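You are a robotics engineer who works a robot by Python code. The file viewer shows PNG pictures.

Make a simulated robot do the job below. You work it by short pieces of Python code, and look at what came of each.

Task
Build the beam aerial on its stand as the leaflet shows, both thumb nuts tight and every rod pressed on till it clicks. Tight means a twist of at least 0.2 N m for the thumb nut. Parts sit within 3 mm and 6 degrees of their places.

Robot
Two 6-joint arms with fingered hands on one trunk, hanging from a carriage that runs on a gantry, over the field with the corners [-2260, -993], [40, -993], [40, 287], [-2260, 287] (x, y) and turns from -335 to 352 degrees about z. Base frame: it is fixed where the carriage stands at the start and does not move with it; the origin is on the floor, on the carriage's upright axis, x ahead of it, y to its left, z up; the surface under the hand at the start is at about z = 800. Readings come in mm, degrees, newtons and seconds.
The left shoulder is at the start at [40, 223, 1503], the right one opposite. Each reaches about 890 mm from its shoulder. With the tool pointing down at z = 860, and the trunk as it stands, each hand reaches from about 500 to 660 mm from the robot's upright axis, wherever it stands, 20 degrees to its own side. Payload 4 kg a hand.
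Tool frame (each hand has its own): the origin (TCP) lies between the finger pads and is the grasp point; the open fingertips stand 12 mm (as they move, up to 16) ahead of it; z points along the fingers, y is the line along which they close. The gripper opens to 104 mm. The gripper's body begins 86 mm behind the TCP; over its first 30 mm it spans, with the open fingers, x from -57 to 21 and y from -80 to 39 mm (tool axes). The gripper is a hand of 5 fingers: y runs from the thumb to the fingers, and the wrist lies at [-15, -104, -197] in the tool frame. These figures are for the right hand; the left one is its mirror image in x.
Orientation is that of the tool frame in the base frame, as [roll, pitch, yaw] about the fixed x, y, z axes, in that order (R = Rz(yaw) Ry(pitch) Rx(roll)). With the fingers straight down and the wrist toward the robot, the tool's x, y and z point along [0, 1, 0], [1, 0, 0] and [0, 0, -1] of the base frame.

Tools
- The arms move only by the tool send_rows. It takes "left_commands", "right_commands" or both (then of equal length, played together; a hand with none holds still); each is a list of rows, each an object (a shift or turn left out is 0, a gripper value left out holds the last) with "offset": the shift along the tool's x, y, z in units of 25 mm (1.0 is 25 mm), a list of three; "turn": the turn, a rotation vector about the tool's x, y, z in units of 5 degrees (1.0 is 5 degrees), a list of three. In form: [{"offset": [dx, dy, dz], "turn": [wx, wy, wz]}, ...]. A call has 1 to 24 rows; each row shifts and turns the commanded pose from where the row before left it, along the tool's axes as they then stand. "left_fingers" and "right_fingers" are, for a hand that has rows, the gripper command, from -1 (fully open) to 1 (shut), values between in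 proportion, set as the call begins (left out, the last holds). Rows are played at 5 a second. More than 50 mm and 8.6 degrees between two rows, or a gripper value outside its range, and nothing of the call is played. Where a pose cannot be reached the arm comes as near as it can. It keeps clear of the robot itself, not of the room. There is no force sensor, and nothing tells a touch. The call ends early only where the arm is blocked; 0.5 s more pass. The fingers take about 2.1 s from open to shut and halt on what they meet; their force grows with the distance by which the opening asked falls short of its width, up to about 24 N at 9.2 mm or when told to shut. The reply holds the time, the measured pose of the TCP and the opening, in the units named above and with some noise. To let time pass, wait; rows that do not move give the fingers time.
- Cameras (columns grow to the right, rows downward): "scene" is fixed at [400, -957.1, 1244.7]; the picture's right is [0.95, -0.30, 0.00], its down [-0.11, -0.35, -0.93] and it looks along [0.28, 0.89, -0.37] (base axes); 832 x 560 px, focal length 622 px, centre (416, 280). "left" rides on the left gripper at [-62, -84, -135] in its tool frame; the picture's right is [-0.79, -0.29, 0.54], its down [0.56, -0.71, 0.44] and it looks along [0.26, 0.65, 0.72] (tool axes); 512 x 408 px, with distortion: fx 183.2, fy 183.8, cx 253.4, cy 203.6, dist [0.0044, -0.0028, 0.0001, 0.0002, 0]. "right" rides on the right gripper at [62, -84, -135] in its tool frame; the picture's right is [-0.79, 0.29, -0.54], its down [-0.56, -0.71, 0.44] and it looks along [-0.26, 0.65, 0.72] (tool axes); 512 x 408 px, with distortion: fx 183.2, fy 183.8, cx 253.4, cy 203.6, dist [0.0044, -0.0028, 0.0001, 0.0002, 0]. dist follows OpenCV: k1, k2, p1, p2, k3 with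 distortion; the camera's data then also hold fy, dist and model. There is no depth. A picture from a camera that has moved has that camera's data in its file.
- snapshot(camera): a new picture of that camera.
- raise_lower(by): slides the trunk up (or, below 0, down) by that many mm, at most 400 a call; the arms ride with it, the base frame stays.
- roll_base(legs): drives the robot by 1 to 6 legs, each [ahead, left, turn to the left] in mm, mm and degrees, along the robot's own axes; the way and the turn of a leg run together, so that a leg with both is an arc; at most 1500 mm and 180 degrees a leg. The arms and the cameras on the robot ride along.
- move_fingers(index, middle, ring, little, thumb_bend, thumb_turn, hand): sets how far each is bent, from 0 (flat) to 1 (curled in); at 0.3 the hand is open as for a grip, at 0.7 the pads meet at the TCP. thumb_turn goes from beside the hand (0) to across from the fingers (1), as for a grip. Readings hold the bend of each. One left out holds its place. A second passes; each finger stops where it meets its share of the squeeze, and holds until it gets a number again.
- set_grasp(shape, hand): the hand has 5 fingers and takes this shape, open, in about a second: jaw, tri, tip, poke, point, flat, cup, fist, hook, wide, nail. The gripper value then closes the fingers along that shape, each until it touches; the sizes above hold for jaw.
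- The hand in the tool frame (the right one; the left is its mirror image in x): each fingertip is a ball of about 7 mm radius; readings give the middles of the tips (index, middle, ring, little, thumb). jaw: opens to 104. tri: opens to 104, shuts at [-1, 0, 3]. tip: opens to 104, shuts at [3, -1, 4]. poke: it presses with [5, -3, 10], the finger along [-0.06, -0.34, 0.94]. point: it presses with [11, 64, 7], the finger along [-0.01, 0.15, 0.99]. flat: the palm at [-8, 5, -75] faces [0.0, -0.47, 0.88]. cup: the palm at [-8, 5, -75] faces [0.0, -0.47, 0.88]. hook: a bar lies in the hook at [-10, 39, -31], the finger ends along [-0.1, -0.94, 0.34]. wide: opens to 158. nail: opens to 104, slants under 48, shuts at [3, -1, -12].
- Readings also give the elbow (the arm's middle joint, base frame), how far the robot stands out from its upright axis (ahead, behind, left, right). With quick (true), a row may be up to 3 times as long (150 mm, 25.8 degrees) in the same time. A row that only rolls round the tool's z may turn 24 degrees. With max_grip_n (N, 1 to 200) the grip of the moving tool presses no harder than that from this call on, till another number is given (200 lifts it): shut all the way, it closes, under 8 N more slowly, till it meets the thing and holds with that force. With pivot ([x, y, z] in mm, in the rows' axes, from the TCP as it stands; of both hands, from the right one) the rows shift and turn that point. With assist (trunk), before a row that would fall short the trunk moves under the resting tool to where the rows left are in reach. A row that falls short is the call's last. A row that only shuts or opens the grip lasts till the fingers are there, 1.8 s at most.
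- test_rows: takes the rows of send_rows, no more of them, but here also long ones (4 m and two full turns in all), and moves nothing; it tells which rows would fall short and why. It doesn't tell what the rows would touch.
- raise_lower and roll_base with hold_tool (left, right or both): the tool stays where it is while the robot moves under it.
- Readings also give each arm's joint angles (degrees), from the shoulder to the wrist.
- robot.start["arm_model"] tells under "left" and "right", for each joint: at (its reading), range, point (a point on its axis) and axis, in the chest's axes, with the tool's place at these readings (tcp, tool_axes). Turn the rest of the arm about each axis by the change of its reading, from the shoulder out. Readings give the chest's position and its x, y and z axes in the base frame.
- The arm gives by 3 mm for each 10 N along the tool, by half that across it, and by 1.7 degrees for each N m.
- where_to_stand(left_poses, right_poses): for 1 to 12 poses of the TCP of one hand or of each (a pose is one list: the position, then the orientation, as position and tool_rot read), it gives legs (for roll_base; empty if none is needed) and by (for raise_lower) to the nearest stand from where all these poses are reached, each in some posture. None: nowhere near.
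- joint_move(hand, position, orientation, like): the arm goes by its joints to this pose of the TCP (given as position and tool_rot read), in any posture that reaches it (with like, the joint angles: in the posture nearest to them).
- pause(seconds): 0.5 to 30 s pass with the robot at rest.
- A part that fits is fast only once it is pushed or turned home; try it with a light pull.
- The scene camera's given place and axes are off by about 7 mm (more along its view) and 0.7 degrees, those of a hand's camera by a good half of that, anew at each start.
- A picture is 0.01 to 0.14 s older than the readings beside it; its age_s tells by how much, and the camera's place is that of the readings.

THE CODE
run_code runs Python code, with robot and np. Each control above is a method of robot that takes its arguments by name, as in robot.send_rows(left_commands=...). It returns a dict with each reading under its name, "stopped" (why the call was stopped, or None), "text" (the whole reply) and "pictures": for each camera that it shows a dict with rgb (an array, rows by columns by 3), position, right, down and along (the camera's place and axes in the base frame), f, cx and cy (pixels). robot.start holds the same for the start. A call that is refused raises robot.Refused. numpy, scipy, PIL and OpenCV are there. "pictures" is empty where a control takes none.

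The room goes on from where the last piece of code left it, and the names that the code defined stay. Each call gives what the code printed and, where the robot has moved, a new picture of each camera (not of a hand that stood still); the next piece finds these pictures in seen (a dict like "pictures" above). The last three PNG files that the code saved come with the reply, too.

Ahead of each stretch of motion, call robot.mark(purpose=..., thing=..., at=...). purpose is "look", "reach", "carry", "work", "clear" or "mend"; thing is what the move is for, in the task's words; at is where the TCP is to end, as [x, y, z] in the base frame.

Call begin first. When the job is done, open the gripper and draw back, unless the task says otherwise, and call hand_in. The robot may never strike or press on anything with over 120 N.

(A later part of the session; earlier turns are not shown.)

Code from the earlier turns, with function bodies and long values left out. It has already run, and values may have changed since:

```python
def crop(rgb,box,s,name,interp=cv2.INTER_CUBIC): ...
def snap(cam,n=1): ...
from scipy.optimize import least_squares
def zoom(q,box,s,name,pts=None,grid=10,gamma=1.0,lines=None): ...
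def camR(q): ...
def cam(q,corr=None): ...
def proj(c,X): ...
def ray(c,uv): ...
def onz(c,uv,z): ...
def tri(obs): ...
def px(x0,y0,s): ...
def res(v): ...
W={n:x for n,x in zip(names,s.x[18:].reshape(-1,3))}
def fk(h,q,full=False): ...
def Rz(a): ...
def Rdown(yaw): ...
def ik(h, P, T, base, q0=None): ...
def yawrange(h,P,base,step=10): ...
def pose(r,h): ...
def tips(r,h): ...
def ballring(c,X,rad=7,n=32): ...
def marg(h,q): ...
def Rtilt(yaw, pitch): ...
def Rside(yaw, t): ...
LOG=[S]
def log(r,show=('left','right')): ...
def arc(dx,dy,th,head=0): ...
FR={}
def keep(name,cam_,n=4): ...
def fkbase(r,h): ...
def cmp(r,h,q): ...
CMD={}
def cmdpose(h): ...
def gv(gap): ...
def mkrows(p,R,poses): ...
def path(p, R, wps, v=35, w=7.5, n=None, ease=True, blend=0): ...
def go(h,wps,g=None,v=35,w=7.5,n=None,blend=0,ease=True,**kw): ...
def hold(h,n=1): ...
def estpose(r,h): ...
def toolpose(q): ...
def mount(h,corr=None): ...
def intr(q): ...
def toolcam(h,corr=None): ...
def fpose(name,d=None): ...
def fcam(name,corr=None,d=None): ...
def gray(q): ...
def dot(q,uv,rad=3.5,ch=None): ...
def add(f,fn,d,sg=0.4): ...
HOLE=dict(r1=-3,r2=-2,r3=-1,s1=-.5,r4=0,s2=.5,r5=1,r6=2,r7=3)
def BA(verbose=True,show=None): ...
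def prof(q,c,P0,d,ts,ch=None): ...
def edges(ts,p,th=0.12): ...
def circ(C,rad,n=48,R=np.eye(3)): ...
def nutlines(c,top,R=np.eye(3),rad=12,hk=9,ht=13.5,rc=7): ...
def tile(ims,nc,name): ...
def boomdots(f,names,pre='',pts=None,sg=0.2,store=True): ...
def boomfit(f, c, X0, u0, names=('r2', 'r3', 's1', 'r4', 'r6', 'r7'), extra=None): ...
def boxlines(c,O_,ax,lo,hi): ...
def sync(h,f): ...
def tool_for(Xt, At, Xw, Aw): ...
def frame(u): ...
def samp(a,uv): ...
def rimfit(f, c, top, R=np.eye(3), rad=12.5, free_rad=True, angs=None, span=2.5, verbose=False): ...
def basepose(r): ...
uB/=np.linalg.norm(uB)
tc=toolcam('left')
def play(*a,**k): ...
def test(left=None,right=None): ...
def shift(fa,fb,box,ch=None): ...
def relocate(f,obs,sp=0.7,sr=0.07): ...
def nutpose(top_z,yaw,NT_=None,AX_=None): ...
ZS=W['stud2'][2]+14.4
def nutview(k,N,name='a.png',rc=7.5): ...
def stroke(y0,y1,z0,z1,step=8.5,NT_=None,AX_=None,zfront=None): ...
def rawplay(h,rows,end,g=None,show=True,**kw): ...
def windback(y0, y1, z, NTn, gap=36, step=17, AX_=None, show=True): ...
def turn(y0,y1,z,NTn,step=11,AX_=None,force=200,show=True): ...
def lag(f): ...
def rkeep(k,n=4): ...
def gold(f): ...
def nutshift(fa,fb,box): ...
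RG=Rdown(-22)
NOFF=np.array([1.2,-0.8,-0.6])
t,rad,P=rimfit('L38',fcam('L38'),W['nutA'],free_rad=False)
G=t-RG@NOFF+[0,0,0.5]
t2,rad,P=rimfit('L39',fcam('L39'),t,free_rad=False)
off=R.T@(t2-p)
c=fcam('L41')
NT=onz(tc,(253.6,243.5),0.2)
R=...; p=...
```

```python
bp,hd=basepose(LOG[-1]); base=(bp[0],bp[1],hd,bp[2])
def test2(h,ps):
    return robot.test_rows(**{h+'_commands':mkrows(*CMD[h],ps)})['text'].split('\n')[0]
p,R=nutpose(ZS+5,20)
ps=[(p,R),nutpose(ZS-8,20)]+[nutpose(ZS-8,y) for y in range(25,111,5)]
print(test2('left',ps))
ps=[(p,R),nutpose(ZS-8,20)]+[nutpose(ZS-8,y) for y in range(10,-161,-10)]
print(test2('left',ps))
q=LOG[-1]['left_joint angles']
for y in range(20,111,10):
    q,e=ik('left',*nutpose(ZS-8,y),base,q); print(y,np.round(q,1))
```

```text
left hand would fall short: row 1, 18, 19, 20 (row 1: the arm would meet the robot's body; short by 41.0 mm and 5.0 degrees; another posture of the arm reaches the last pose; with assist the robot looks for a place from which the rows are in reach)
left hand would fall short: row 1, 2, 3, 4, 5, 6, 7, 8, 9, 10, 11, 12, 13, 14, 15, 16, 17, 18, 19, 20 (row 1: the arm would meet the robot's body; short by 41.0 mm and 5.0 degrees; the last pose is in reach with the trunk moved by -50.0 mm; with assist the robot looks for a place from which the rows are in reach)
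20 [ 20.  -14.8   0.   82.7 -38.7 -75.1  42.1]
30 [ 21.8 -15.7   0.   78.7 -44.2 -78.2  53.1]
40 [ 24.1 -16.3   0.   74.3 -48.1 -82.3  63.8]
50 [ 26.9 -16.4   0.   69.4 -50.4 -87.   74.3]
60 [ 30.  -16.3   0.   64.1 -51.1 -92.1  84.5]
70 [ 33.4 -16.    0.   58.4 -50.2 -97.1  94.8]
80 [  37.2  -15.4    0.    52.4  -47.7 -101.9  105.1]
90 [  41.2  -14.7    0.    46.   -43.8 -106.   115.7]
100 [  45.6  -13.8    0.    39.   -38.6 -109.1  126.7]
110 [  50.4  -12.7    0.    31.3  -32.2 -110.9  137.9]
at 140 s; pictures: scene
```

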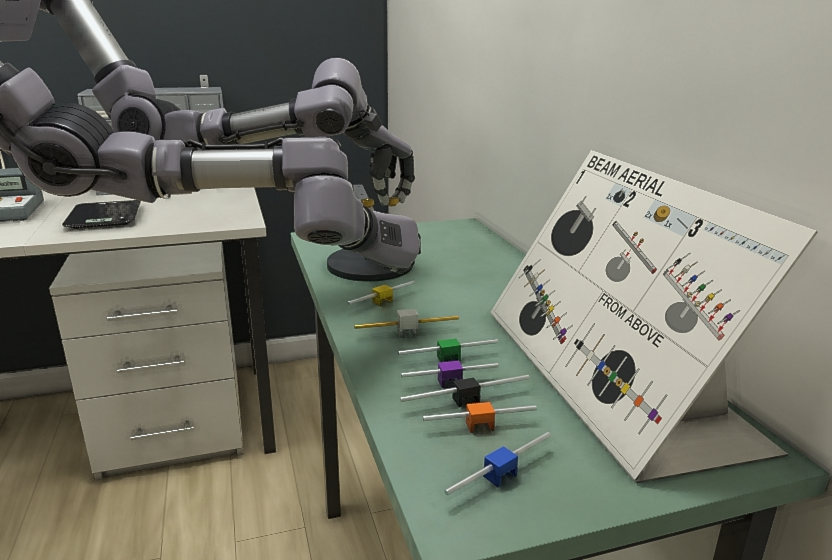

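```python
pre=path(*CMD['left'],[nutpose(ZS+5,0)],v=20,w=7.5); print(len(pre),test2('left',pre))
ps=pre+[nutpose(ZS-8,0)]+[nutpose(ZS-8,y) for y in range(3,46,3)]
print(test2('left',ps)[:200])
ps=pre+[nutpose(ZS-11,0)]+[nutpose(ZS-11,y) for y in range(3,46,3)]
print(test2('left',ps)[:200])
ps=pre+[nutpose(ZS-7,0)]+[nutpose(ZS-7,y) for y in list(range(-15,-121,-15))+[-125,-130,-135,-140,-145,-150,-155]]
print(test2('left',ps)[:200])
```

```text
5 left hand would fall short: row 1, 2, 3, 4, 5 (row 1: the arm would meet the robot's body; short by 6.0 mm and 4.0 degrees; the last pose is in reach with the trunk moved by 50.0 mm; with assist the robot looks for a place from which the rows are in reach)
left hand would fall short: row 1, 2, 3, 4, 5 (row 1: the arm would meet the robot's body; short by 6.0 mm and 4.0 degrees; another posture of the arm reaches the last pose; with assist the robot look
left hand would fall short: row 1, 2, 3, 4, 5 (row 1: the arm would meet the robot's body; short by 6.0 mm and 4.0 degrees; another posture of the arm reaches the last pose; with assist the robot look
left hand would fall short: row 1, 2, 3, 4, 5, 6, 7, 8, 9, 10, 11, 12, 13, 14, 15, 16, 17, 18, 19, 20, 21 (row 1: the arm would meet the robot's body; short by 6.0 mm and 4.0 degrees; another posture
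at 140 s; pictures: scene
```

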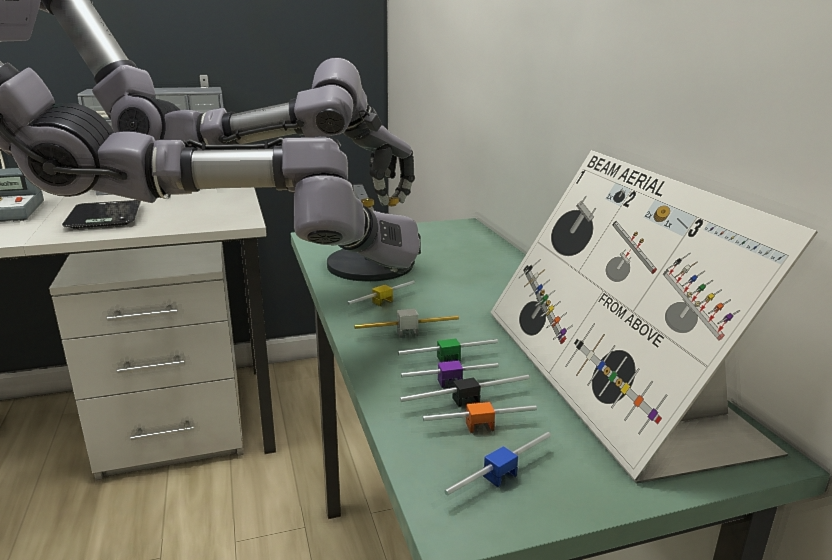

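```python
def links(h,q,base):
    P,T,pts,axs=fk(h,q,True); B=Rz(base[2]); o=np.array([base[0],base[1],base[3]])
    return np.array([o+B@x for x in list(pts[[1,3,4,5,6]])+[P]])
r=LOG[-1]
print(links('left',r['left_joint angles'],base)); print(links('right',r['right_joint angles'],base)); print(r['left_elbow'],r['right_elbow'])
p,R=CMD['left']
for nm,d,dy in (('zero',[0,0,0],0),('up',[0,0,5],0),('down',[0,0,-5],0),('+y',[0,5,0],0),('-y',[0,-5,0],0),('+x',[5,0,0],0),('-x',[-5,0,0],0),('cw',[0,0,0],-4),('ccw',[0,0,0],4)):
    print(nm,test2('left',[(p+d,Rz(dy)@R)])[:130])
```

```text
[[ 149.63  312.54 1360.1 ]
 [ 292.    165.9  1081.57]
 [ 382.94  117.37 1073.74]
 [ 587.23   86.37 1146.64]
 [ 617.49  100.22 1102.88]
 [ 689.58  116.19  950.  ]]
[[  -1.56 -107.06 1360.1 ]
 [ 219.44  -96.3  1094.83]
 [ 317.69 -111.14 1066.64]
 [ 515.64 -192.84 1019.83]
 [ 551.93 -162.44  991.71]
 [ 635.45  -42.75  905.06]]
[292.1, 167.1, 1084.3] [219.7, -96.1, 1095.6]
zero every row is in reach
up left hand would fall short: row 1 (row 1: the arm would meet the robot's body; short by 4.0 mm and 0.0 degrees; another posture of
down every row is in reach
+y every row is in reach
-y left hand would fall short: row 1 (row 1: the arm would meet the robot's body; short by 5.0 mm and 0.0 degrees; another posture of
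+x every row is in reach
-x left hand would fall short: row 1 (row 1: the arm would meet the robot's body; short by 5.0 mm and 0.0 degrees; another posture of
cw every row is in reach
ccw left hand would fall short: row 1 (row 1: the arm would meet the robot's body; short by 0.0 mm and 3.0 degrees; another posture of
at 140 s; pictures: scene
```

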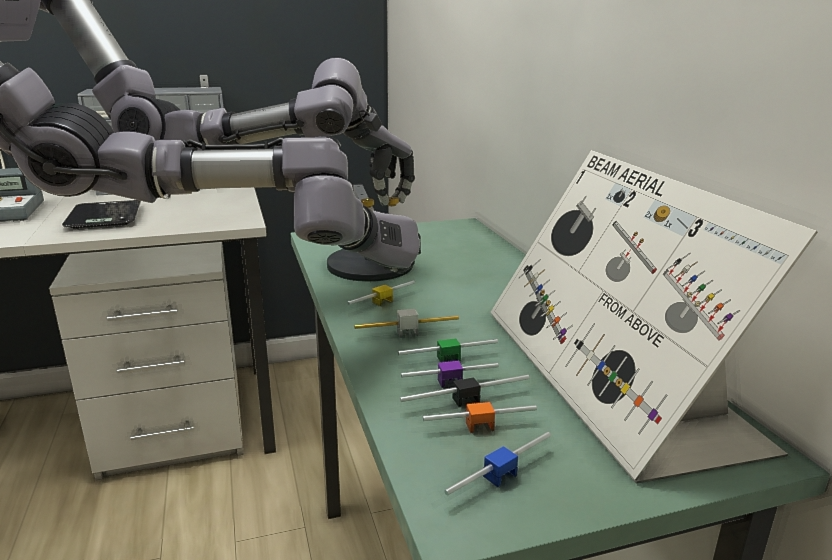

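```python
p,R=CMD['left']
pre=[(p+[0,6,0],Rz(-7)@R),(p+[-5,14,0],Rz(-15)@R),(p+[-15,19,-2],Rz(-23)@R),(p+[-25,21,-5],Rz(-31)@R),nutpose(ZS+5,-14)]
print(test2('left',pre)[:200])
ps=pre+[nutpose(ZS-8,-14)]+[nutpose(ZS-8,y) for y in range(-11,40,3)]
print(test2('left',ps)[:200])
ps=pre+[nutpose(ZS-7,-14)]+[nutpose(ZS-7,y) for y in list(range(-30,-121,-15))+[-125,-130,-135,-140,-145,-150,-155]]
print(test2('left',ps)[:200])
q=LOG[-1]['left_joint angles']
for y in range(-20,21,5):
    q,e=ik('left',*nutpose(ZS-8,y),base,q); print(y,np.round(q,1))
```

```text
every row is in reach
left hand would fall short: row 11, 12, 13, 14, 15, 16, 17, 18, 19, 20, 21, 22, 23 (row 11: the arm would meet the robot's body; short by 0.0 mm and 3.0 degrees; another posture of the arm reaches the
every row is in reach
-20 [ 17.6  -6.7   0.   93.2  -6.5 -73.7  -0.6]
-15 [ 17.5  -8.1   0.   92.5 -11.  -73.    4.4]
-10 [ 17.5  -9.3   0.   91.6 -15.4 -72.5   9.5]
-5 [ 17.6 -10.5   0.   90.5 -19.8 -72.2  14.7]
0 [ 17.9 -11.6   0.   89.2 -24.  -72.2  20. ]
5 [ 18.2 -12.6   0.   87.8 -28.1 -72.5  25.5]
10 [ 18.7 -13.4   0.   86.3 -31.9 -73.   31. ]
15 [ 19.3 -14.2   0.   84.6 -35.5 -73.9  36.6]
20 [ 20.  -14.8   0.   82.7 -38.8 -75.1  42.1]
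at 140 s; pictures: scene
```

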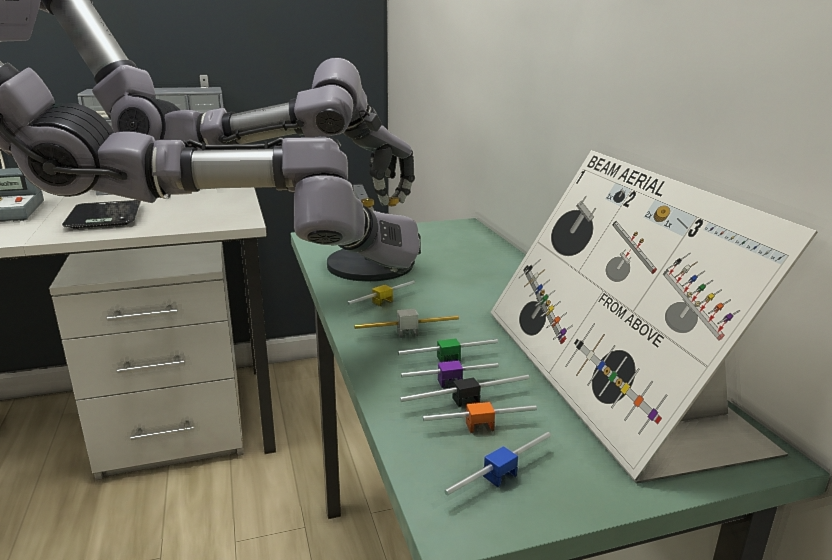

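```python
p,R=CMD['left']
pre=[(p+[0,5,0],Rz(-6)@R),(p+[-6,14,-1],Rz(-14)@R),(p+[-17,20,-3],Rz(-22)@R),(p+[-29,22,-6],Rz(-29)@R),nutpose(ZS+5,-8)]
r=play(left=pre)
keep('L42','left'); keep('R42','right'); keep('sc42','scene')
# locate both cameras from the boom's marks
uvs=boomdots('L41',['r3'],'B',store=False); print(uvs)
for f,nm in (('L42',['r1','r2','r3','r6','r7']),('R42',['r1','r2','r3','r4'])):
    uvs=boomdots(f,nm,'B',store=False); c=fcam(f)
    print(f,{n:onz(c,uv,W['Br4'][2])[:2]-W['B'+n][:2] for n,uv in uvs.items()})
uvs41=boomdots('L41',['r3'],'B',store=False); print('L41',onz(fcam('L41'),uvs41['r3'],W['Br4'][2])-W['Br3'])
p,R=fpose('L42'); N=p+R@NT; print(N-W['stud1'],p-CMD['left'][0],shift('L41','L42',(244,232,270,252)))
nutview('42',N)
```

```text
t=141.2 stopped=None base=[38.4, 115.9, -19.8] chest=[36.4, 116.3, 1360.2]
 left: p=[655.3, 137.3, 941.1] rot=[-179.7, -0.5, 82.0] gap=16.1 q=[18.3, -10.4, 0.0, 92.8, -17.8, -75.0, 10.7]
   tips=[[-7.1, 13.7, 4.1], [10.4, 13.2, 3.8], [26.5, -4.6, -65.1], [42.8, -7.8, -71.0], [-0.3, -19.7, 2.3]] bend=[0.65, 0.66, 1.0, 1.0, 0.61, 1.0]
   read-cmd left [-0.28  0.83  1.24] [0.54 0.23 0.  ]
{'r3': array([284.22, 294.51])}
L42 {'r1': array([-2.14,  1.62]), 'r2': array([-1.11,  1.71]), 'r3': array([-0.03,  1.74]), 'r6': array([3.05, 2.1 ]), 'r7': array([4.24, 2.04])}
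R42 {'r1': array([-3.17,  1.28]), 'r2': array([-2.11,  1.1 ]), 'r3': array([-0.81,  0.96]), 'r4': array([4.44, 6.94])}
L41 [-0.05  1.14  0.02]
[-0.57  0.27 20.61] [-0.57  0.26  1.21] (array([-0.39,  0.24], dtype=float32), 0.772)
at 141 s; pictures: scene, left, a.png
```

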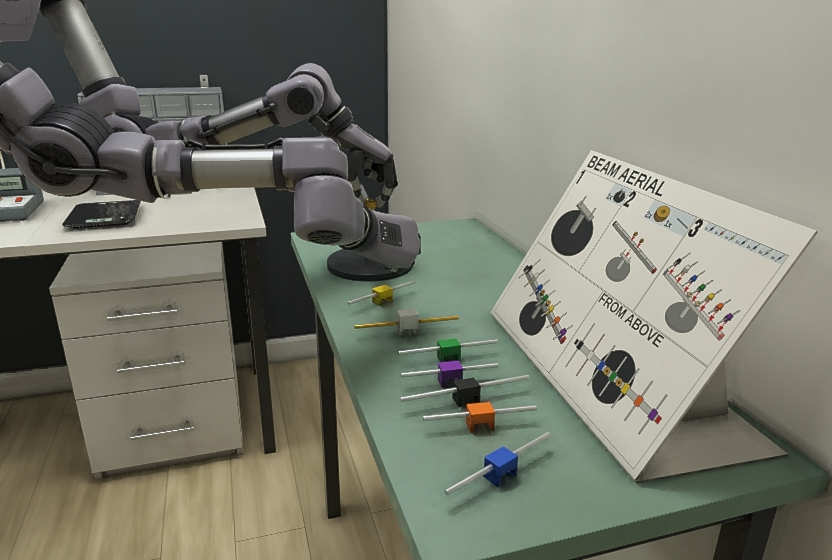

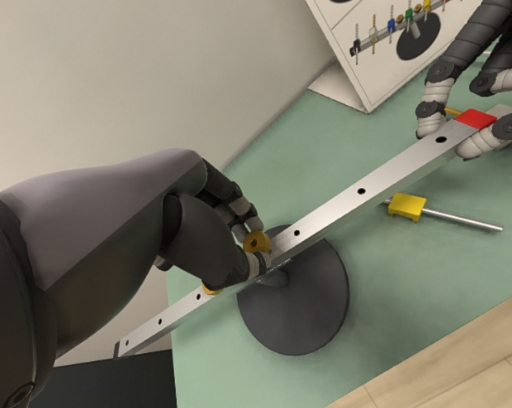

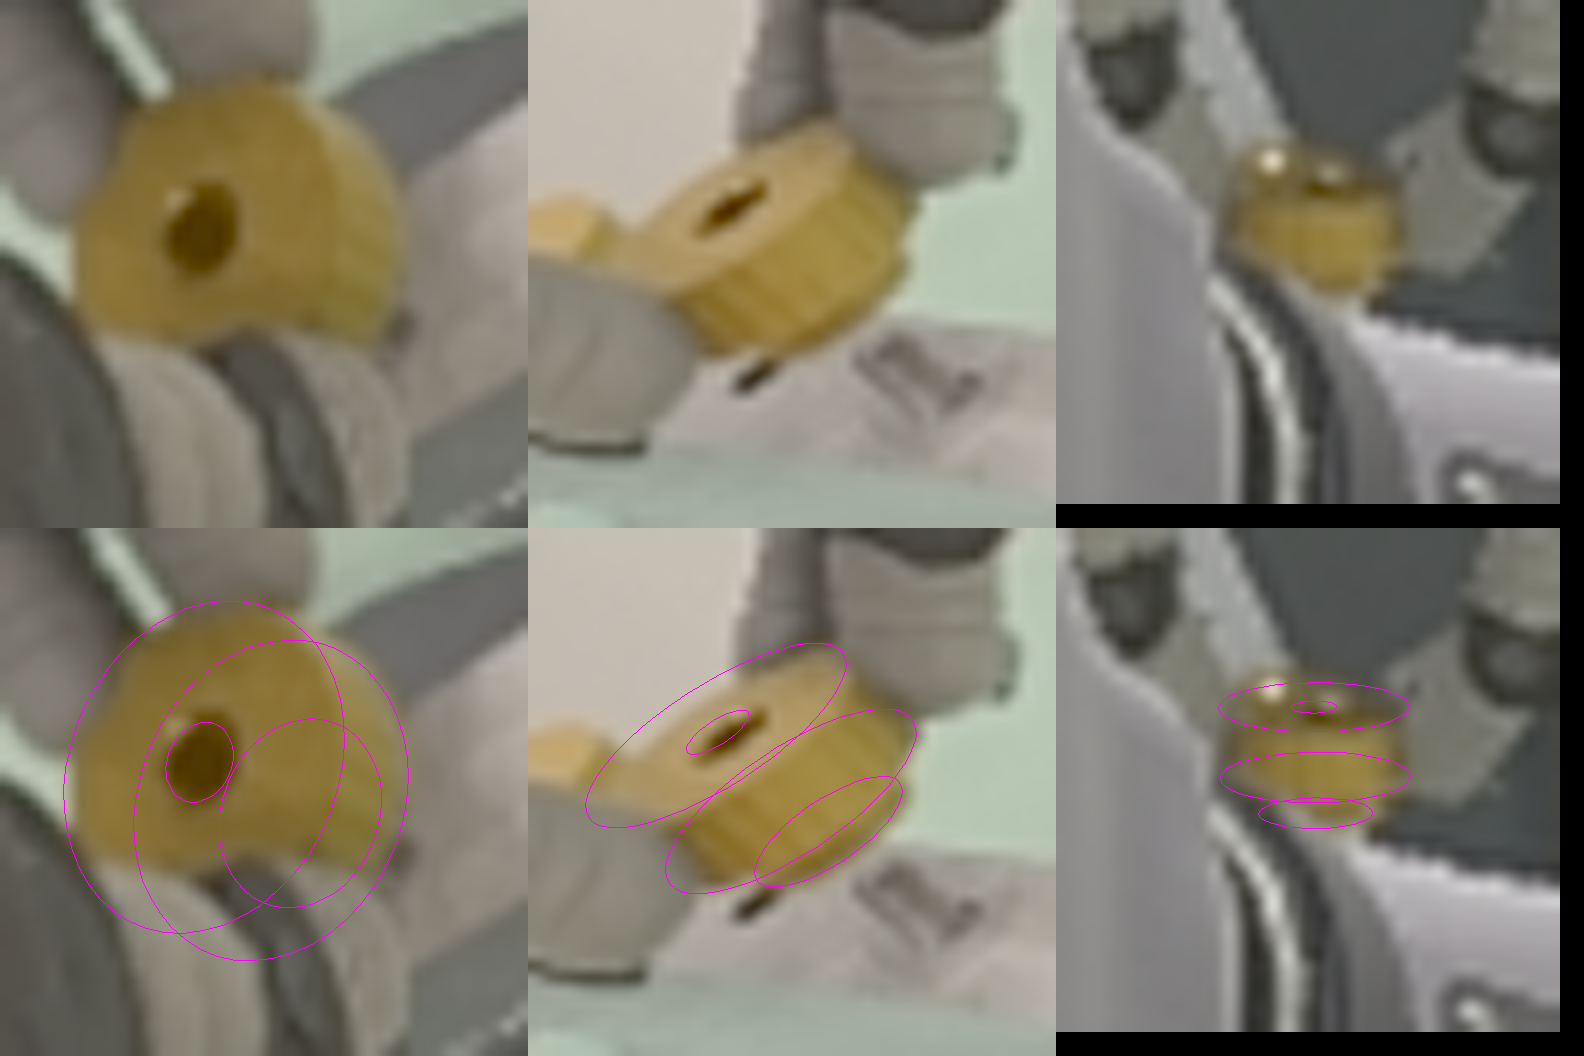

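```python
sync('left','L42'); AX=W['stud1']+[0.0,0.6,0]
r=play(left=[nutpose(ZS+dz,-8) for dz in (3.5,1,-1.3,-3.5,-5.5)])
keep('L43','left'); keep('R43','right'); FR['R43']['tp']=fpose('R42')
p,R=fpose('L43'); N=p+R@NT; print(N-W['stud1'],p-CMD['left'][0],'nut in hand',shift('L42','L43',(246,234,262,251)))
print('right view',nutshift('R42','R43',(100,205,125,222)) if 0 else '')
nutview('43',N)
```

```text
t=142.4 stopped=None base=[38.3, 115.9, -19.8] chest=[36.4, 116.4, 1360.1]
 left: p=[655.0, 136.7, 928.8] rot=[179.9, 0.3, 82.0] gap=16.1 q=[17.5, -9.8, 0.0, 91.8, -16.9, -72.8, 11.5]
   tips=[[-7.2, 12.9, 4.9], [10.5, 12.0, 3.6], [26.5, -4.6, -65.1], [42.8, -7.8, -71.0], [-0.3, -19.7, 2.3]] bend=[0.65, 0.66, 1.0, 1.0, 0.61, 1.0]
   read-cmd left [-0.58 -0.37 -0.56] [-0.31 -0.06  0.  ]
[-0.16  0.76  9.21] [-0.16  0.16  0.32] nut in hand (array([0.23, 0.14], dtype=float32), 0.954)
right view
at 142 s; pictures: scene, left, a.png
```

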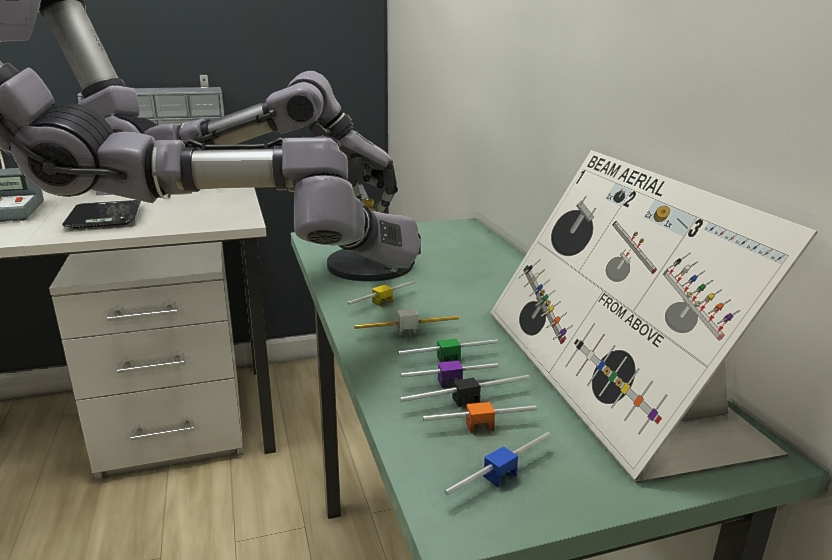

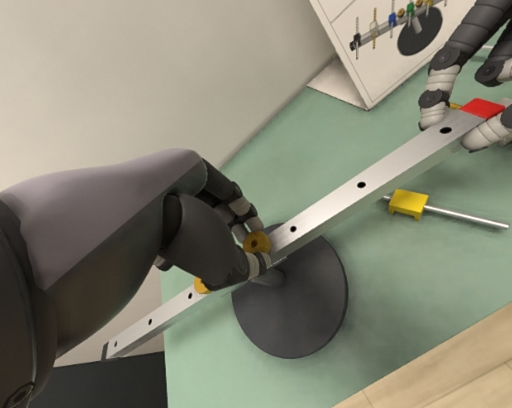

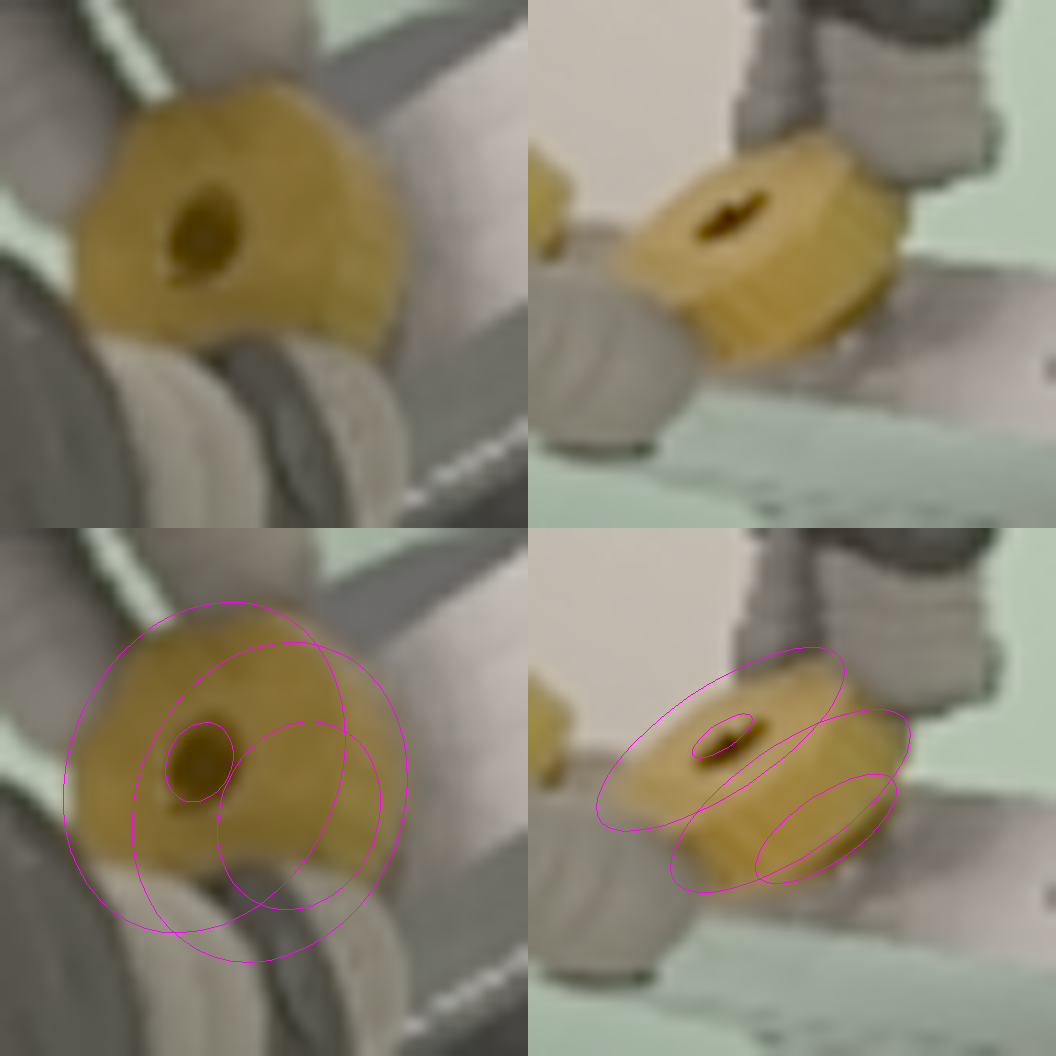

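```python
robot.mark(purpose='work',thing='thumb nut',at=nutpose(ZS-10.5,-150)[0].tolist())
r=play(left=stroke(-8,-150,ZS-5.5,ZS-8.0,zfront=4))
keep('L44','left',2); print(lag('L44'))
NT=np.array([1.5,-1.3,-0.7]); Z=ZS-7.5
r=windback(-150,-6,Z,NT,show=False)
def rkeep(k,n=4):
    keep('R'+k,'right',n); FR['R'+k]['tp']=fpose('R42')
keep('L45','left'); rkeep('45')
N=np.r_[AX[:2],Z]; c=fcam('R45'); uvN=proj(c,N).astype(int); pz=proj(c,N-[0,0,1])-proj(c,N); print(uvN,pz)
NBOX=(uvN[0]-4,uvN[1]-6,uvN[0]+17,uvN[1]+14); BBOX=(135,216,200,240)
last='R45'; k=46; tot=142; SK=[]
for i in range(4):
    r=turn(-6,-152,Z,NT,step=12,show=False); tot+=146
    keep(f'L{k}','left',2); lg=lag(f'L{k}'); print('lag',lg,r['left_fingertips'][4],r['left_finger_gap']); k+=1
    if r['left_fingertips'][4][0]<-2.5 or r['left_finger_gap']<12: print('torque seen'); break
    Z-=0.4
    r=windback(-152,-6,Z,NT,show=False)
    keep(f'L{k}','left'); rkeep(str(k))
    d,cc=nutshift('R45',f'R{k}',NBOX); bs=shift('R45',f'R{k}',BBOX); sk=(d-bs[0])@pz/(pz@pz); print(tot,d,cc,bs,'sank',sk); SK.append(sk)
    last=f'R{k}'; k+=1
    if sk<0.15*(i+1): print('not sinking'); break
tile([zoom(FR[f],(uvN[0]-20,uvN[1]-14,uvN[0]+28,uvN[1]+22),11,None,grid=0,gamma=.6) for f in('R45',last)]+[zoom(FR[f],(230,222,278,262),11,None,grid=0,gamma=.6) for f in('L45','L'+last[1:])],2,'a.png')
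```

```text
t=146.4 stopped=None base=[38.3, 115.9, -19.8] chest=[36.6, 116.5, 1360.2]
 left: p=[652.9, 138.4, 927.3] rot=[179.7, 0.1, -60.3] gap=16.2 q=[59.1, 1.9, 0.0, 26.2, 29.5, -109.9, -128.2]
   tips=[[-6.9, 13.1, 4.0], [10.5, 12.0, 3.6], [26.5, -4.6, -65.1], [42.8, -7.8, -71.0], [0.9, -18.8, 3.1]] bend=[0.64, 0.66, 1.0, 1.0, 0.61, 1.0]
   read-cmd left [1.43 1.23 0.44] [-0.06  0.31 -0.3 ]
(array([1.2 , 0.94, 0.77]), array([-0.06,  0.29, -0.2 ]))
t=150.5 stopped=None base=[38.3, 115.9, -19.8] chest=[36.4, 116.3, 1360.1]
   read-cmd left [-0.78 -1.7  -0.56] [-0.19  0.12 -0.1 ]
[113 214] [0.62 0.55]
t=154.8 stopped=None base=[38.4, 115.9, -19.8] chest=[35.4, 116.2, 1359.5]
   read-cmd left [-0.19  4.36 -1.46] [0.22 0.23 0.  ]
lag (array([-0.33,  3.16, -1.93]), array([0.3 , 0.28, 0.05])) [-0.8, -16.9, 1.8] 15.6
t=158.8 stopped=None base=[38.4, 115.9, -19.8] chest=[36.3, 115.7, 1359.3]
   read-cmd left [ 0.22 -0.2  -0.66] [-0.22 -0.18  0.1 ]
288 [0.12 0.04] 0.998 (array([-0.06, -0.19], dtype=float32), 0.994) sank 0.3539201232710723
t=163.5 stopped=None base=[38.4, 115.9, -19.8] chest=[36.1, 116.1, 1359.3]
   read-cmd left [-0.09  1.66 -1.46] [-0.32  0.39  0.2 ]
lag (array([-0.61,  1.59, -1.91]), array([-0.3 ,  0.44,  0.23])) [-1.3, -18.1, 1.6] 14.8
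t=167.6 stopped=None base=[38.4, 115.9, -19.8] chest=[36.3, 115.6, 1359.3]
   read-cmd left [-0.28 -0.7  -0.76] [-0.11 -0.09  0.2 ]
434 [0.32 0.34] 0.993 (array([-0.07, -0.23], dtype=float32), 0.994) sank 0.8086601807030719
t=171.8 stopped=None base=[38.4, 115.9, -19.8] chest=[36.2, 115.9, 1359.2]
   read-cmd left [ 0.71  0.16 -1.86] [-0.41  0.12 -0.2 ]
lag (array([ 0.14,  0.24, -1.5 ]), array([-0.33,  0.1 , -0.21])) [-1.4, -17.9, 3.6] 14.5
t=175.8 stopped=None base=[38.4, 115.9, -19.8] chest=[36.4, 115.5, 1359.4]
   read-cmd left [-0.28  0.2  -1.46] [-0.29  0.13 -0.  ]
580 [0.42 0.61] 0.991 (array([-0.28, -0.02], dtype=float32), 0.998) sank 1.1457744705874244
t=180.0 stopped=None base=[38.4, 115.9, -19.8] chest=[36.0, 116.0, 1359.3]
   read-cmd left [-1.69  2.76 -2.16] [-0.1  0.4  0.2]
lag (array([-1.62,  2.36, -1.92]), array([-0.09,  0.29,  0.22])) [-0.9, -17.5, 2.9] 12.9
t=184.1 stopped=None base=[38.3, 115.9, -19.8] chest=[36.4, 115.5, 1359.3]
   read-cmd left [ 1.42 -0.5  -0.86] [-0.31 -0.07  0.4 ]
726 [0.63 1.04] 0.991 (array([-0.27,  0.14], dtype=float32), 0.995) sank 1.5456335805651376
at 184 s; pictures: scene, left, a.png
```

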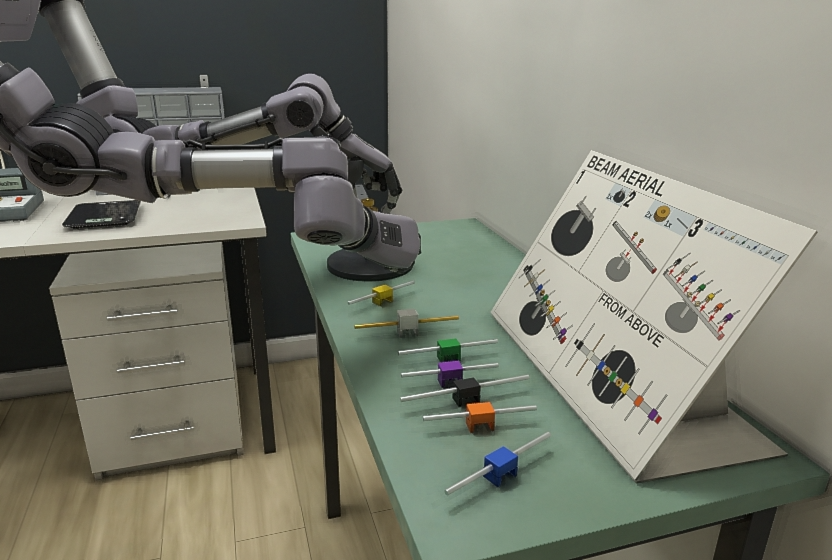

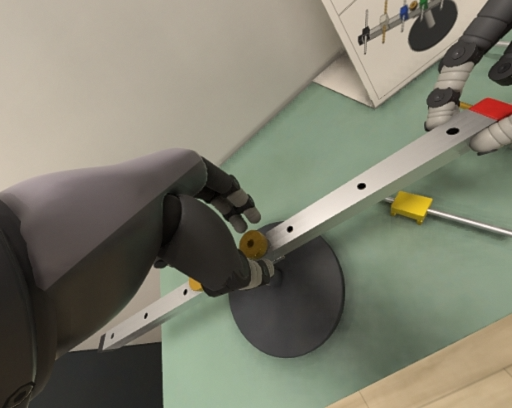

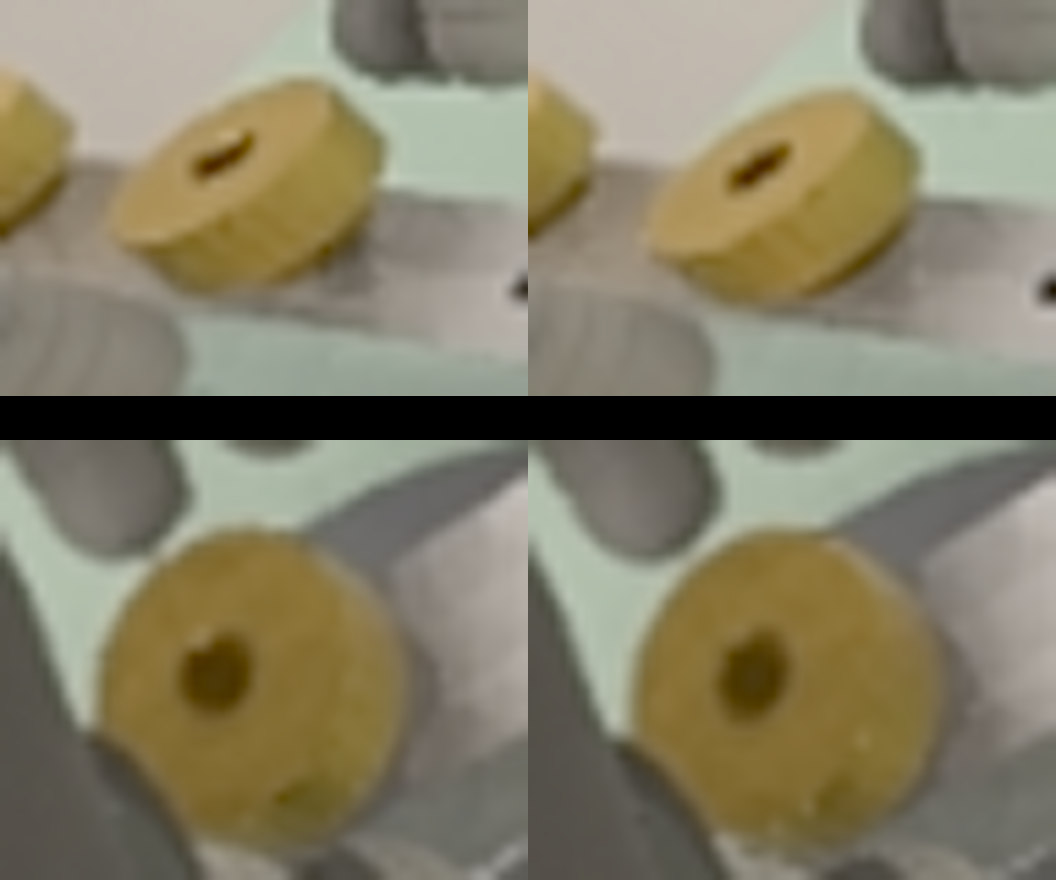

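```python
def boomcam(f,h,names,Xg,ug):
    # pose of the boom in camera's tool frame, with 'up' from the tool's orientation
    tc_=toolcam(h); p,R=fpose(f)
    X,u_,e,uvs=boomfit(f,tc_,R.T@(Xg-p),R.T@ug,names=names,extra=lambda X,u:np.array([(R@u)[2]*300,((p+R@X)[2]-W['Br4'][2])*0.5]))
    return p+R@X,R@u_,e
cB=W['Br4']+[1.0,1.5,0]; uB2=Rz(-0.9)@uB
Xr,ur,e=boomcam('R53','right',('r1','r2','r3','r6'),cB,uB2); print(Xr,ur*57.3,e)
Xl,ul,e=boomcam('L53','left',('r1','r2','r3','r5','r6','r7'),cB,uB2); print(Xl,ul*57.3,e)
cr=fcam('R53'); cl=fcam('L53')
def onplane(c,uv,X,n):
    d=ray(c,uv); return c['p']+d*((X-c['p'])@n)/(d@n)
nn=np.cross(ur,[0,0,1])
for s_,hh in ((-34,15.5),(34,13.8)):
    g=Xr+ur*s_+[0,0,hh]; t,rad,P=rimfit('R53',cr,g,free_rad=False); uv=dot(FR['R53'],proj(cr,g),4)
    a=onplane(cr,uv,Xr,nn)-Xr; b=onplane(cr,proj(cr,t),Xr,nn)-Xr; print(s_,'hole',a@ur,a[2],'rim',b@ur,b[2])
uvl=dot(FR['L53'],(250.5,243.6),5); a=onplane(cl,uvl,Xl,np.cross(ul,[0,0,1]))-Xl; print('left',uvl,a@ul,a[2])
p,R=fpose('L53'); print('nut in tool',R.T@(onz(cl,uvl,Xl[2]+15.5)-p),p-CMD['left'][0])
zoom(FR['R53'],(70,198,150,235),16,'a.png',gamma=.7,lines=nutlines(cr,Xr-34*ur+[0,0,15.5],rad=12.5,hk=9.5,ht=14)+nutlines(cr,Xr+34*ur+[0,0,14],rad=12.5,hk=9.5,ht=14))
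```

```text
[659.01 170.06 912.46] [ 7.54 56.8   0.12] [ 0.    0.75 -0.33 -0.48 -0.04 -1.42  0.8   1.95  0.61  1.07]
[658.53 171.05 910.47] [ 6.44 56.94 -0.03] [-0.04  0.11  0.02 -0.05  0.13 -0.03  0.02 -0.02 -0.02 -0.06 -0.11  0.04 -0.15  0.08]
-34 hole -26.957570331315743 11.215285863995405 rim -27.014191373146076 10.733963551581837
34 hole 48.2741317327364 4.273154234700996 rim 46.075373169210756 7.565234874573207
left [250.52 243.67] -32.66306668880424 14.337328600735304
nut in tool [ 2.59 -1.61 -1.51] [ 0.76 -0.83 -0.38]
at 184 s; pictures: a.png
```

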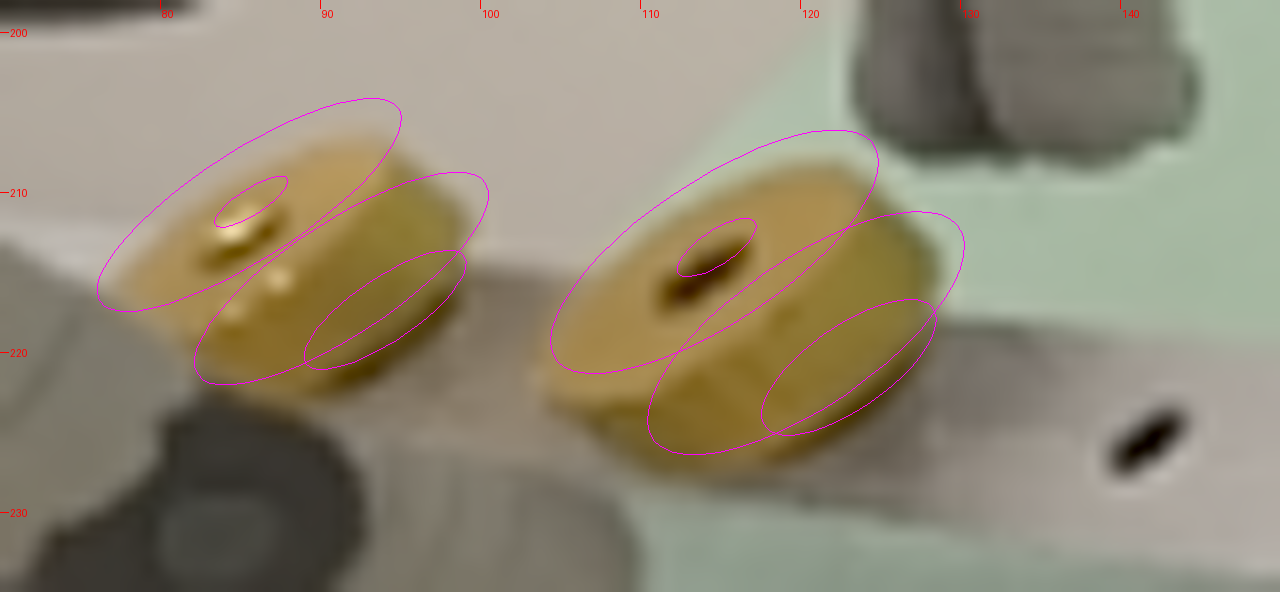

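```python
q5=px(0,60,5)
uv38={n:dot(FR['R38'],q5(*p),rd) for n,p,rd in (('r1',(1210,891),4.5),('r2',(926,855),4),('r3',(710,827),3.7),('r4',(542,807),3.3),('r6',(295,774),2.6),('r7',(205,763),2.4))}
def rowfit(c,uvs,X0,z=None,sg=None):
    def mk(v): return v[:3],np.array([np.sin(v[3]),np.cos(v[3]),v[4]])
    def res(v):
        X,u_=mk(v); return np.concatenate([(proj(c,X+u_*68*HOLE[n])-uv)/0.15 for n,uv in uvs.items()]+[[v[4]/0.002],[(v[2]-X0[2])/0.7]])
    s=least_squares(res,np.r_[X0,0.11,0]); return (*mk(s.x),s.fun)
c38=fcam('R38'); X38,u38,e=rowfit(c38,uv38,cB); print(X38,u38*57.3,e)
d=shift('R38','R53',(135,216,200,240))[0]; d2=shift('R38','R53',(78,205,100,222))[0]; print(d,d2)
nn=np.cross(u38,[0,0,1])
for s_,uv in ((-34,dot(FR['R53'],(114,215.3),4)-d),(34,q5(430,765)),(34,np.array([85.3,213.0])-d)):
    a=onplane(c38,uv,X38,nn)-X38
    s=least_squares(lambda v:np.r_[(proj(c38,X38+u38*(s_+v[0])+nn*v[1]+[0,0,v[2]])-uv)/0.15,v[0]/0.5,v[1]/0.4],[0,0,14]); print(s_,a@u38,a[2],s.x)
for s_ in (-34,34):
    g=X38+u38*s_+[0,0,14.5]
    c=dict(c38); c['cx']+=d[0]; c['cy']+=d[1]
    t,rad,P=rimfit('R53',c,g,free_rad=False); uv=proj(c38,t)
    s=least_squares(lambda v:np.r_[(proj(c38,X38+u38*(s_+v[0])+nn*v[1]+[0,0,v[2]])-uv)/0.15,v[0]/0.5,v[1]/0.4],[0,0,14]); print('rim',s_,s.x)
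zoom(FR['R53'],(70,198,150,235),16,'a.png',gamma=.7,lines=nutlines(c,X38-34*u38+[0,0,16],rad=12.5,hk=9.5,ht=14)+nutlines(c,X38+34*u38+[0,0,14],rad=12.5,hk=9.5,ht=14))
```

```text
[658.25 171.14 909.3 ] [ 6.81 56.89 -0.09] [ 0.27  0.11 -0.42  0.17  0.35 -0.32 -0.29 -0.24  0.4   0.07 -0.54 -0.19 -0.82 -1.46]
Traceback (most recent call last):
  File "code60", line 10, in <module>
    d=shift('R38','R53',(135,216,200,240))[0]; d2=shift('R38','R53',(78,205,100,222))[0]; print(d,d2)
      ~~~~~^^^^^^^^^^^^^^^^^^^^^^^^^^^^^^^
  File "code35", line 6, in shift
    cc,w=cv2.findTransformECC(A[y0:y1,x0:x1].copy(),B,w,cv2.MOTION_TRANSLATION,(3,100,1e-5),None,1)
         ~~~~~~~~~~~~~~~~~~~~^^^^^^^^^^^^^^^^^^^^^^^^^^^^^^^^^^^^^^^^^^^^^^^^^^^^^^^^^^^^^^^^^^^^^^
cv2.error: OpenCV(4.12.0) /io/opencv/modules/video/src/ecc.cpp:589: error: (-7:Iterations do not converge) The algorithm stopped before its convergence. The correlation is going to be minimized. Images may be uncorrelated or non-overlapped in function 'findTransformECC'
at 184 s; pictures: none, as the robot has not moved
```

```python
def rdots(f): return {n:dot(FR[f],uv38[n],rd) for n,rd in (('r1',5),('r2',4.5),('r3',4.2))}
dd=rdots('R53'); print({n:dd[n]-uv38[n] for n in dd})
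d=dd['r3']-uv38['r3']; d=d+0.5*(d-(dd['r2']-uv38['r2']))
nn=np.cross(u38,[0,0,1]); c=dict(c38); c['cx']+=d[0]; c['cy']+=d[1]
def hfit(c,uv,s_):
    s=least_squares(lambda v:np.r_[(proj(c,X38+u38*(s_+v[0])+nn*v[1]+[0,0,v[2]])-uv)/0.15,v[0]/0.5,v[1]/0.4],[0,0,14]); return s.x
for f,cc_,ss in (('R53',c,(-34,34)),('R38',c38,(34,))):
  for s_ in ss:
    g=X38+u38*s_+[0,0,14.5]
    t,rad,P=rimfit(f,cc_,g,free_rad=False); print(f,'rim',s_,hfit(cc_,proj(cc_,t),s_),'hole',hfit(cc_,dot(FR[f],proj(cc_,t),4),s_))
zoom(FR['R53'],(70,198,150,235),16,'a.png',gamma=.7,lines=nutlines(c,X38-34*u38+[0,0,16],rad=12.5,hk=9.5,ht=14)+nutlines(c,X38+34*u38+[0,0,14],rad=12.5,hk=9.5,ht=14))
```

```text
{'r1': array([-0.19, -0.53]), 'r2': array([-0.27, -0.25]), 'r3': array([-0.37, -0.06])}
R53 rim -34 [ 0.27 -0.52 15.77] hole [ 0.25 -0.48 16.12]
R53 rim 34 [ 0.09 -0.22 13.81] hole [ 0.38 -0.95 11.87]
R38 rim 34 [-0.04  0.1  13.47] hole [ 0.19 -0.46 11.94]
at 184 s; pictures: a.png
```

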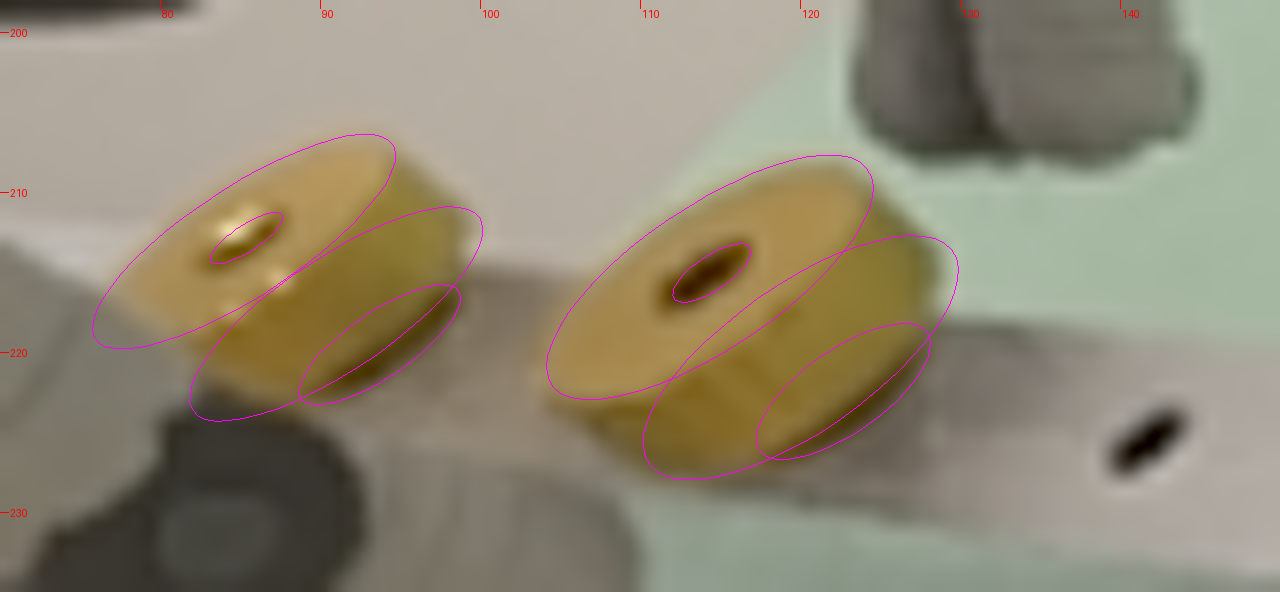

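```python
AX=AX+[0.3,0.6,0]
for i in range(4):
    r=turn(-6,-152,Z,NT,step=11.5,show=False,AX_=AX-([0.3,0.6,0] if i==0 else 0)); tot+=146
    keep(f'L{k}','left',2); lg=lag(f'L{k}'); print('lag',lg,r['left_fingertips'][4],r['left_finger_gap']); k+=1
    if r['left_fingertips'][4][0]<-3 or r['left_finger_gap']<11.5: print('torque seen'); break
    Z-=0.35
    r=windback(-152,-6,Z,NT,show=False)
    keep(f'L{k}','left'); rkeep(str(k))
    d,cc=nutshift('R45',f'R{k}',NBOX); bs=shift('R45',f'R{k}',BBOX); sk=(d-bs[0])@pz/(pz@pz); print(tot,d,cc,bs,'sank',sk); SK.append(sk)
    last=f'R{k}'; k+=1
    if SK[-1]-SK[-2]<0.2: print('not sinking'); break
print(k,Z)
```

```text
t=188.4 stopped=None base=[38.4, 115.9, -19.8] chest=[36.0, 116.0, 1359.3]
   read-cmd left [ 0.01  0.66 -1.56] [-0.32  0.17  0.4 ]
lag (array([-0.51,  1.14, -1.46]), array([-0.31,  0.19,  0.34])) [-2.5, -18.5, 2.7] 13.8
t=192.4 stopped=None base=[38.4, 115.9, -19.8] chest=[36.4, 115.4, 1359.3]
   read-cmd left [ 0.72 -2.6  -0.61] [-0.42 -0.16  0.2 ]
872 [0.81 1.07] 0.989 (array([-0.37, -0.01], dtype=float32), 0.997) sank 1.9434181125079801
t=196.7 stopped=None base=[38.4, 115.9, -19.8] chest=[36.5, 115.7, 1359.3]
   read-cmd left [ 0.01  0.36 -0.51] [-0.27  0.08  0.2 ]
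lag (array([-0.54, -0.16, -1.02]), array([-0.27,  0.04,  0.18])) [0.3, -18.2, 2.7] 15.9
t=200.8 stopped=None base=[38.4, 115.9, -19.8] chest=[36.5, 115.5, 1359.3]
   read-cmd left [-0.18 -0.8  -0.26] [-0.09  0.11  0.4 ]
1018 [0.96 1.4 ] 0.987 (array([-0.44,  0.09], dtype=float32), 0.996) sank 2.3216576777940707
t=205.2 stopped=None base=[38.4, 115.9, -19.8] chest=[36.3, 115.7, 1359.3]
   read-cmd left [ 1.21  1.96 -2.36] [-0.23  0.22  0.4 ]
lag (array([ 0.19,  0.86, -1.77]), array([-0.19,  0.22,  0.45])) [0.1, -16.9, 3.1] 12.8
t=209.3 stopped=None base=[38.4, 115.9, -19.8] chest=[36.4, 115.5, 1359.3]
   read-cmd left [-0.08 -1.   -1.01] [-0.3   0.03  0.  ]
1164 [1.33 1.47] 0.984 (array([-0.4 ,  0.02], dtype=float32), 0.997) sank 2.7398006119280143
t=213.8 stopped=None base=[38.4, 115.9, -19.8] chest=[36.2, 116.0, 1359.3]
   read-cmd left [ 0.21  2.46 -0.01] [-0.01  0.22  0.4 ]
lag (array([ 0.07,  1.89, -1.05]), array([-0.02,  0.23,  0.44])) [0.1, -17.4, 1.7] 14.9
t=217.9 stopped=None base=[38.4, 115.9, -19.8] chest=[36.5, 115.5, 1359.3]
   read-cmd left [ 1.02 -2.2  -0.86] [-0.01 -0.1   0.4 ]
1310 [1.41 1.78] 0.984 (array([-0.38,  0.12], dtype=float32), 0.994) sank 2.966536248475061
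62 924.1575981567911
at 218 s; pictures: scene
```

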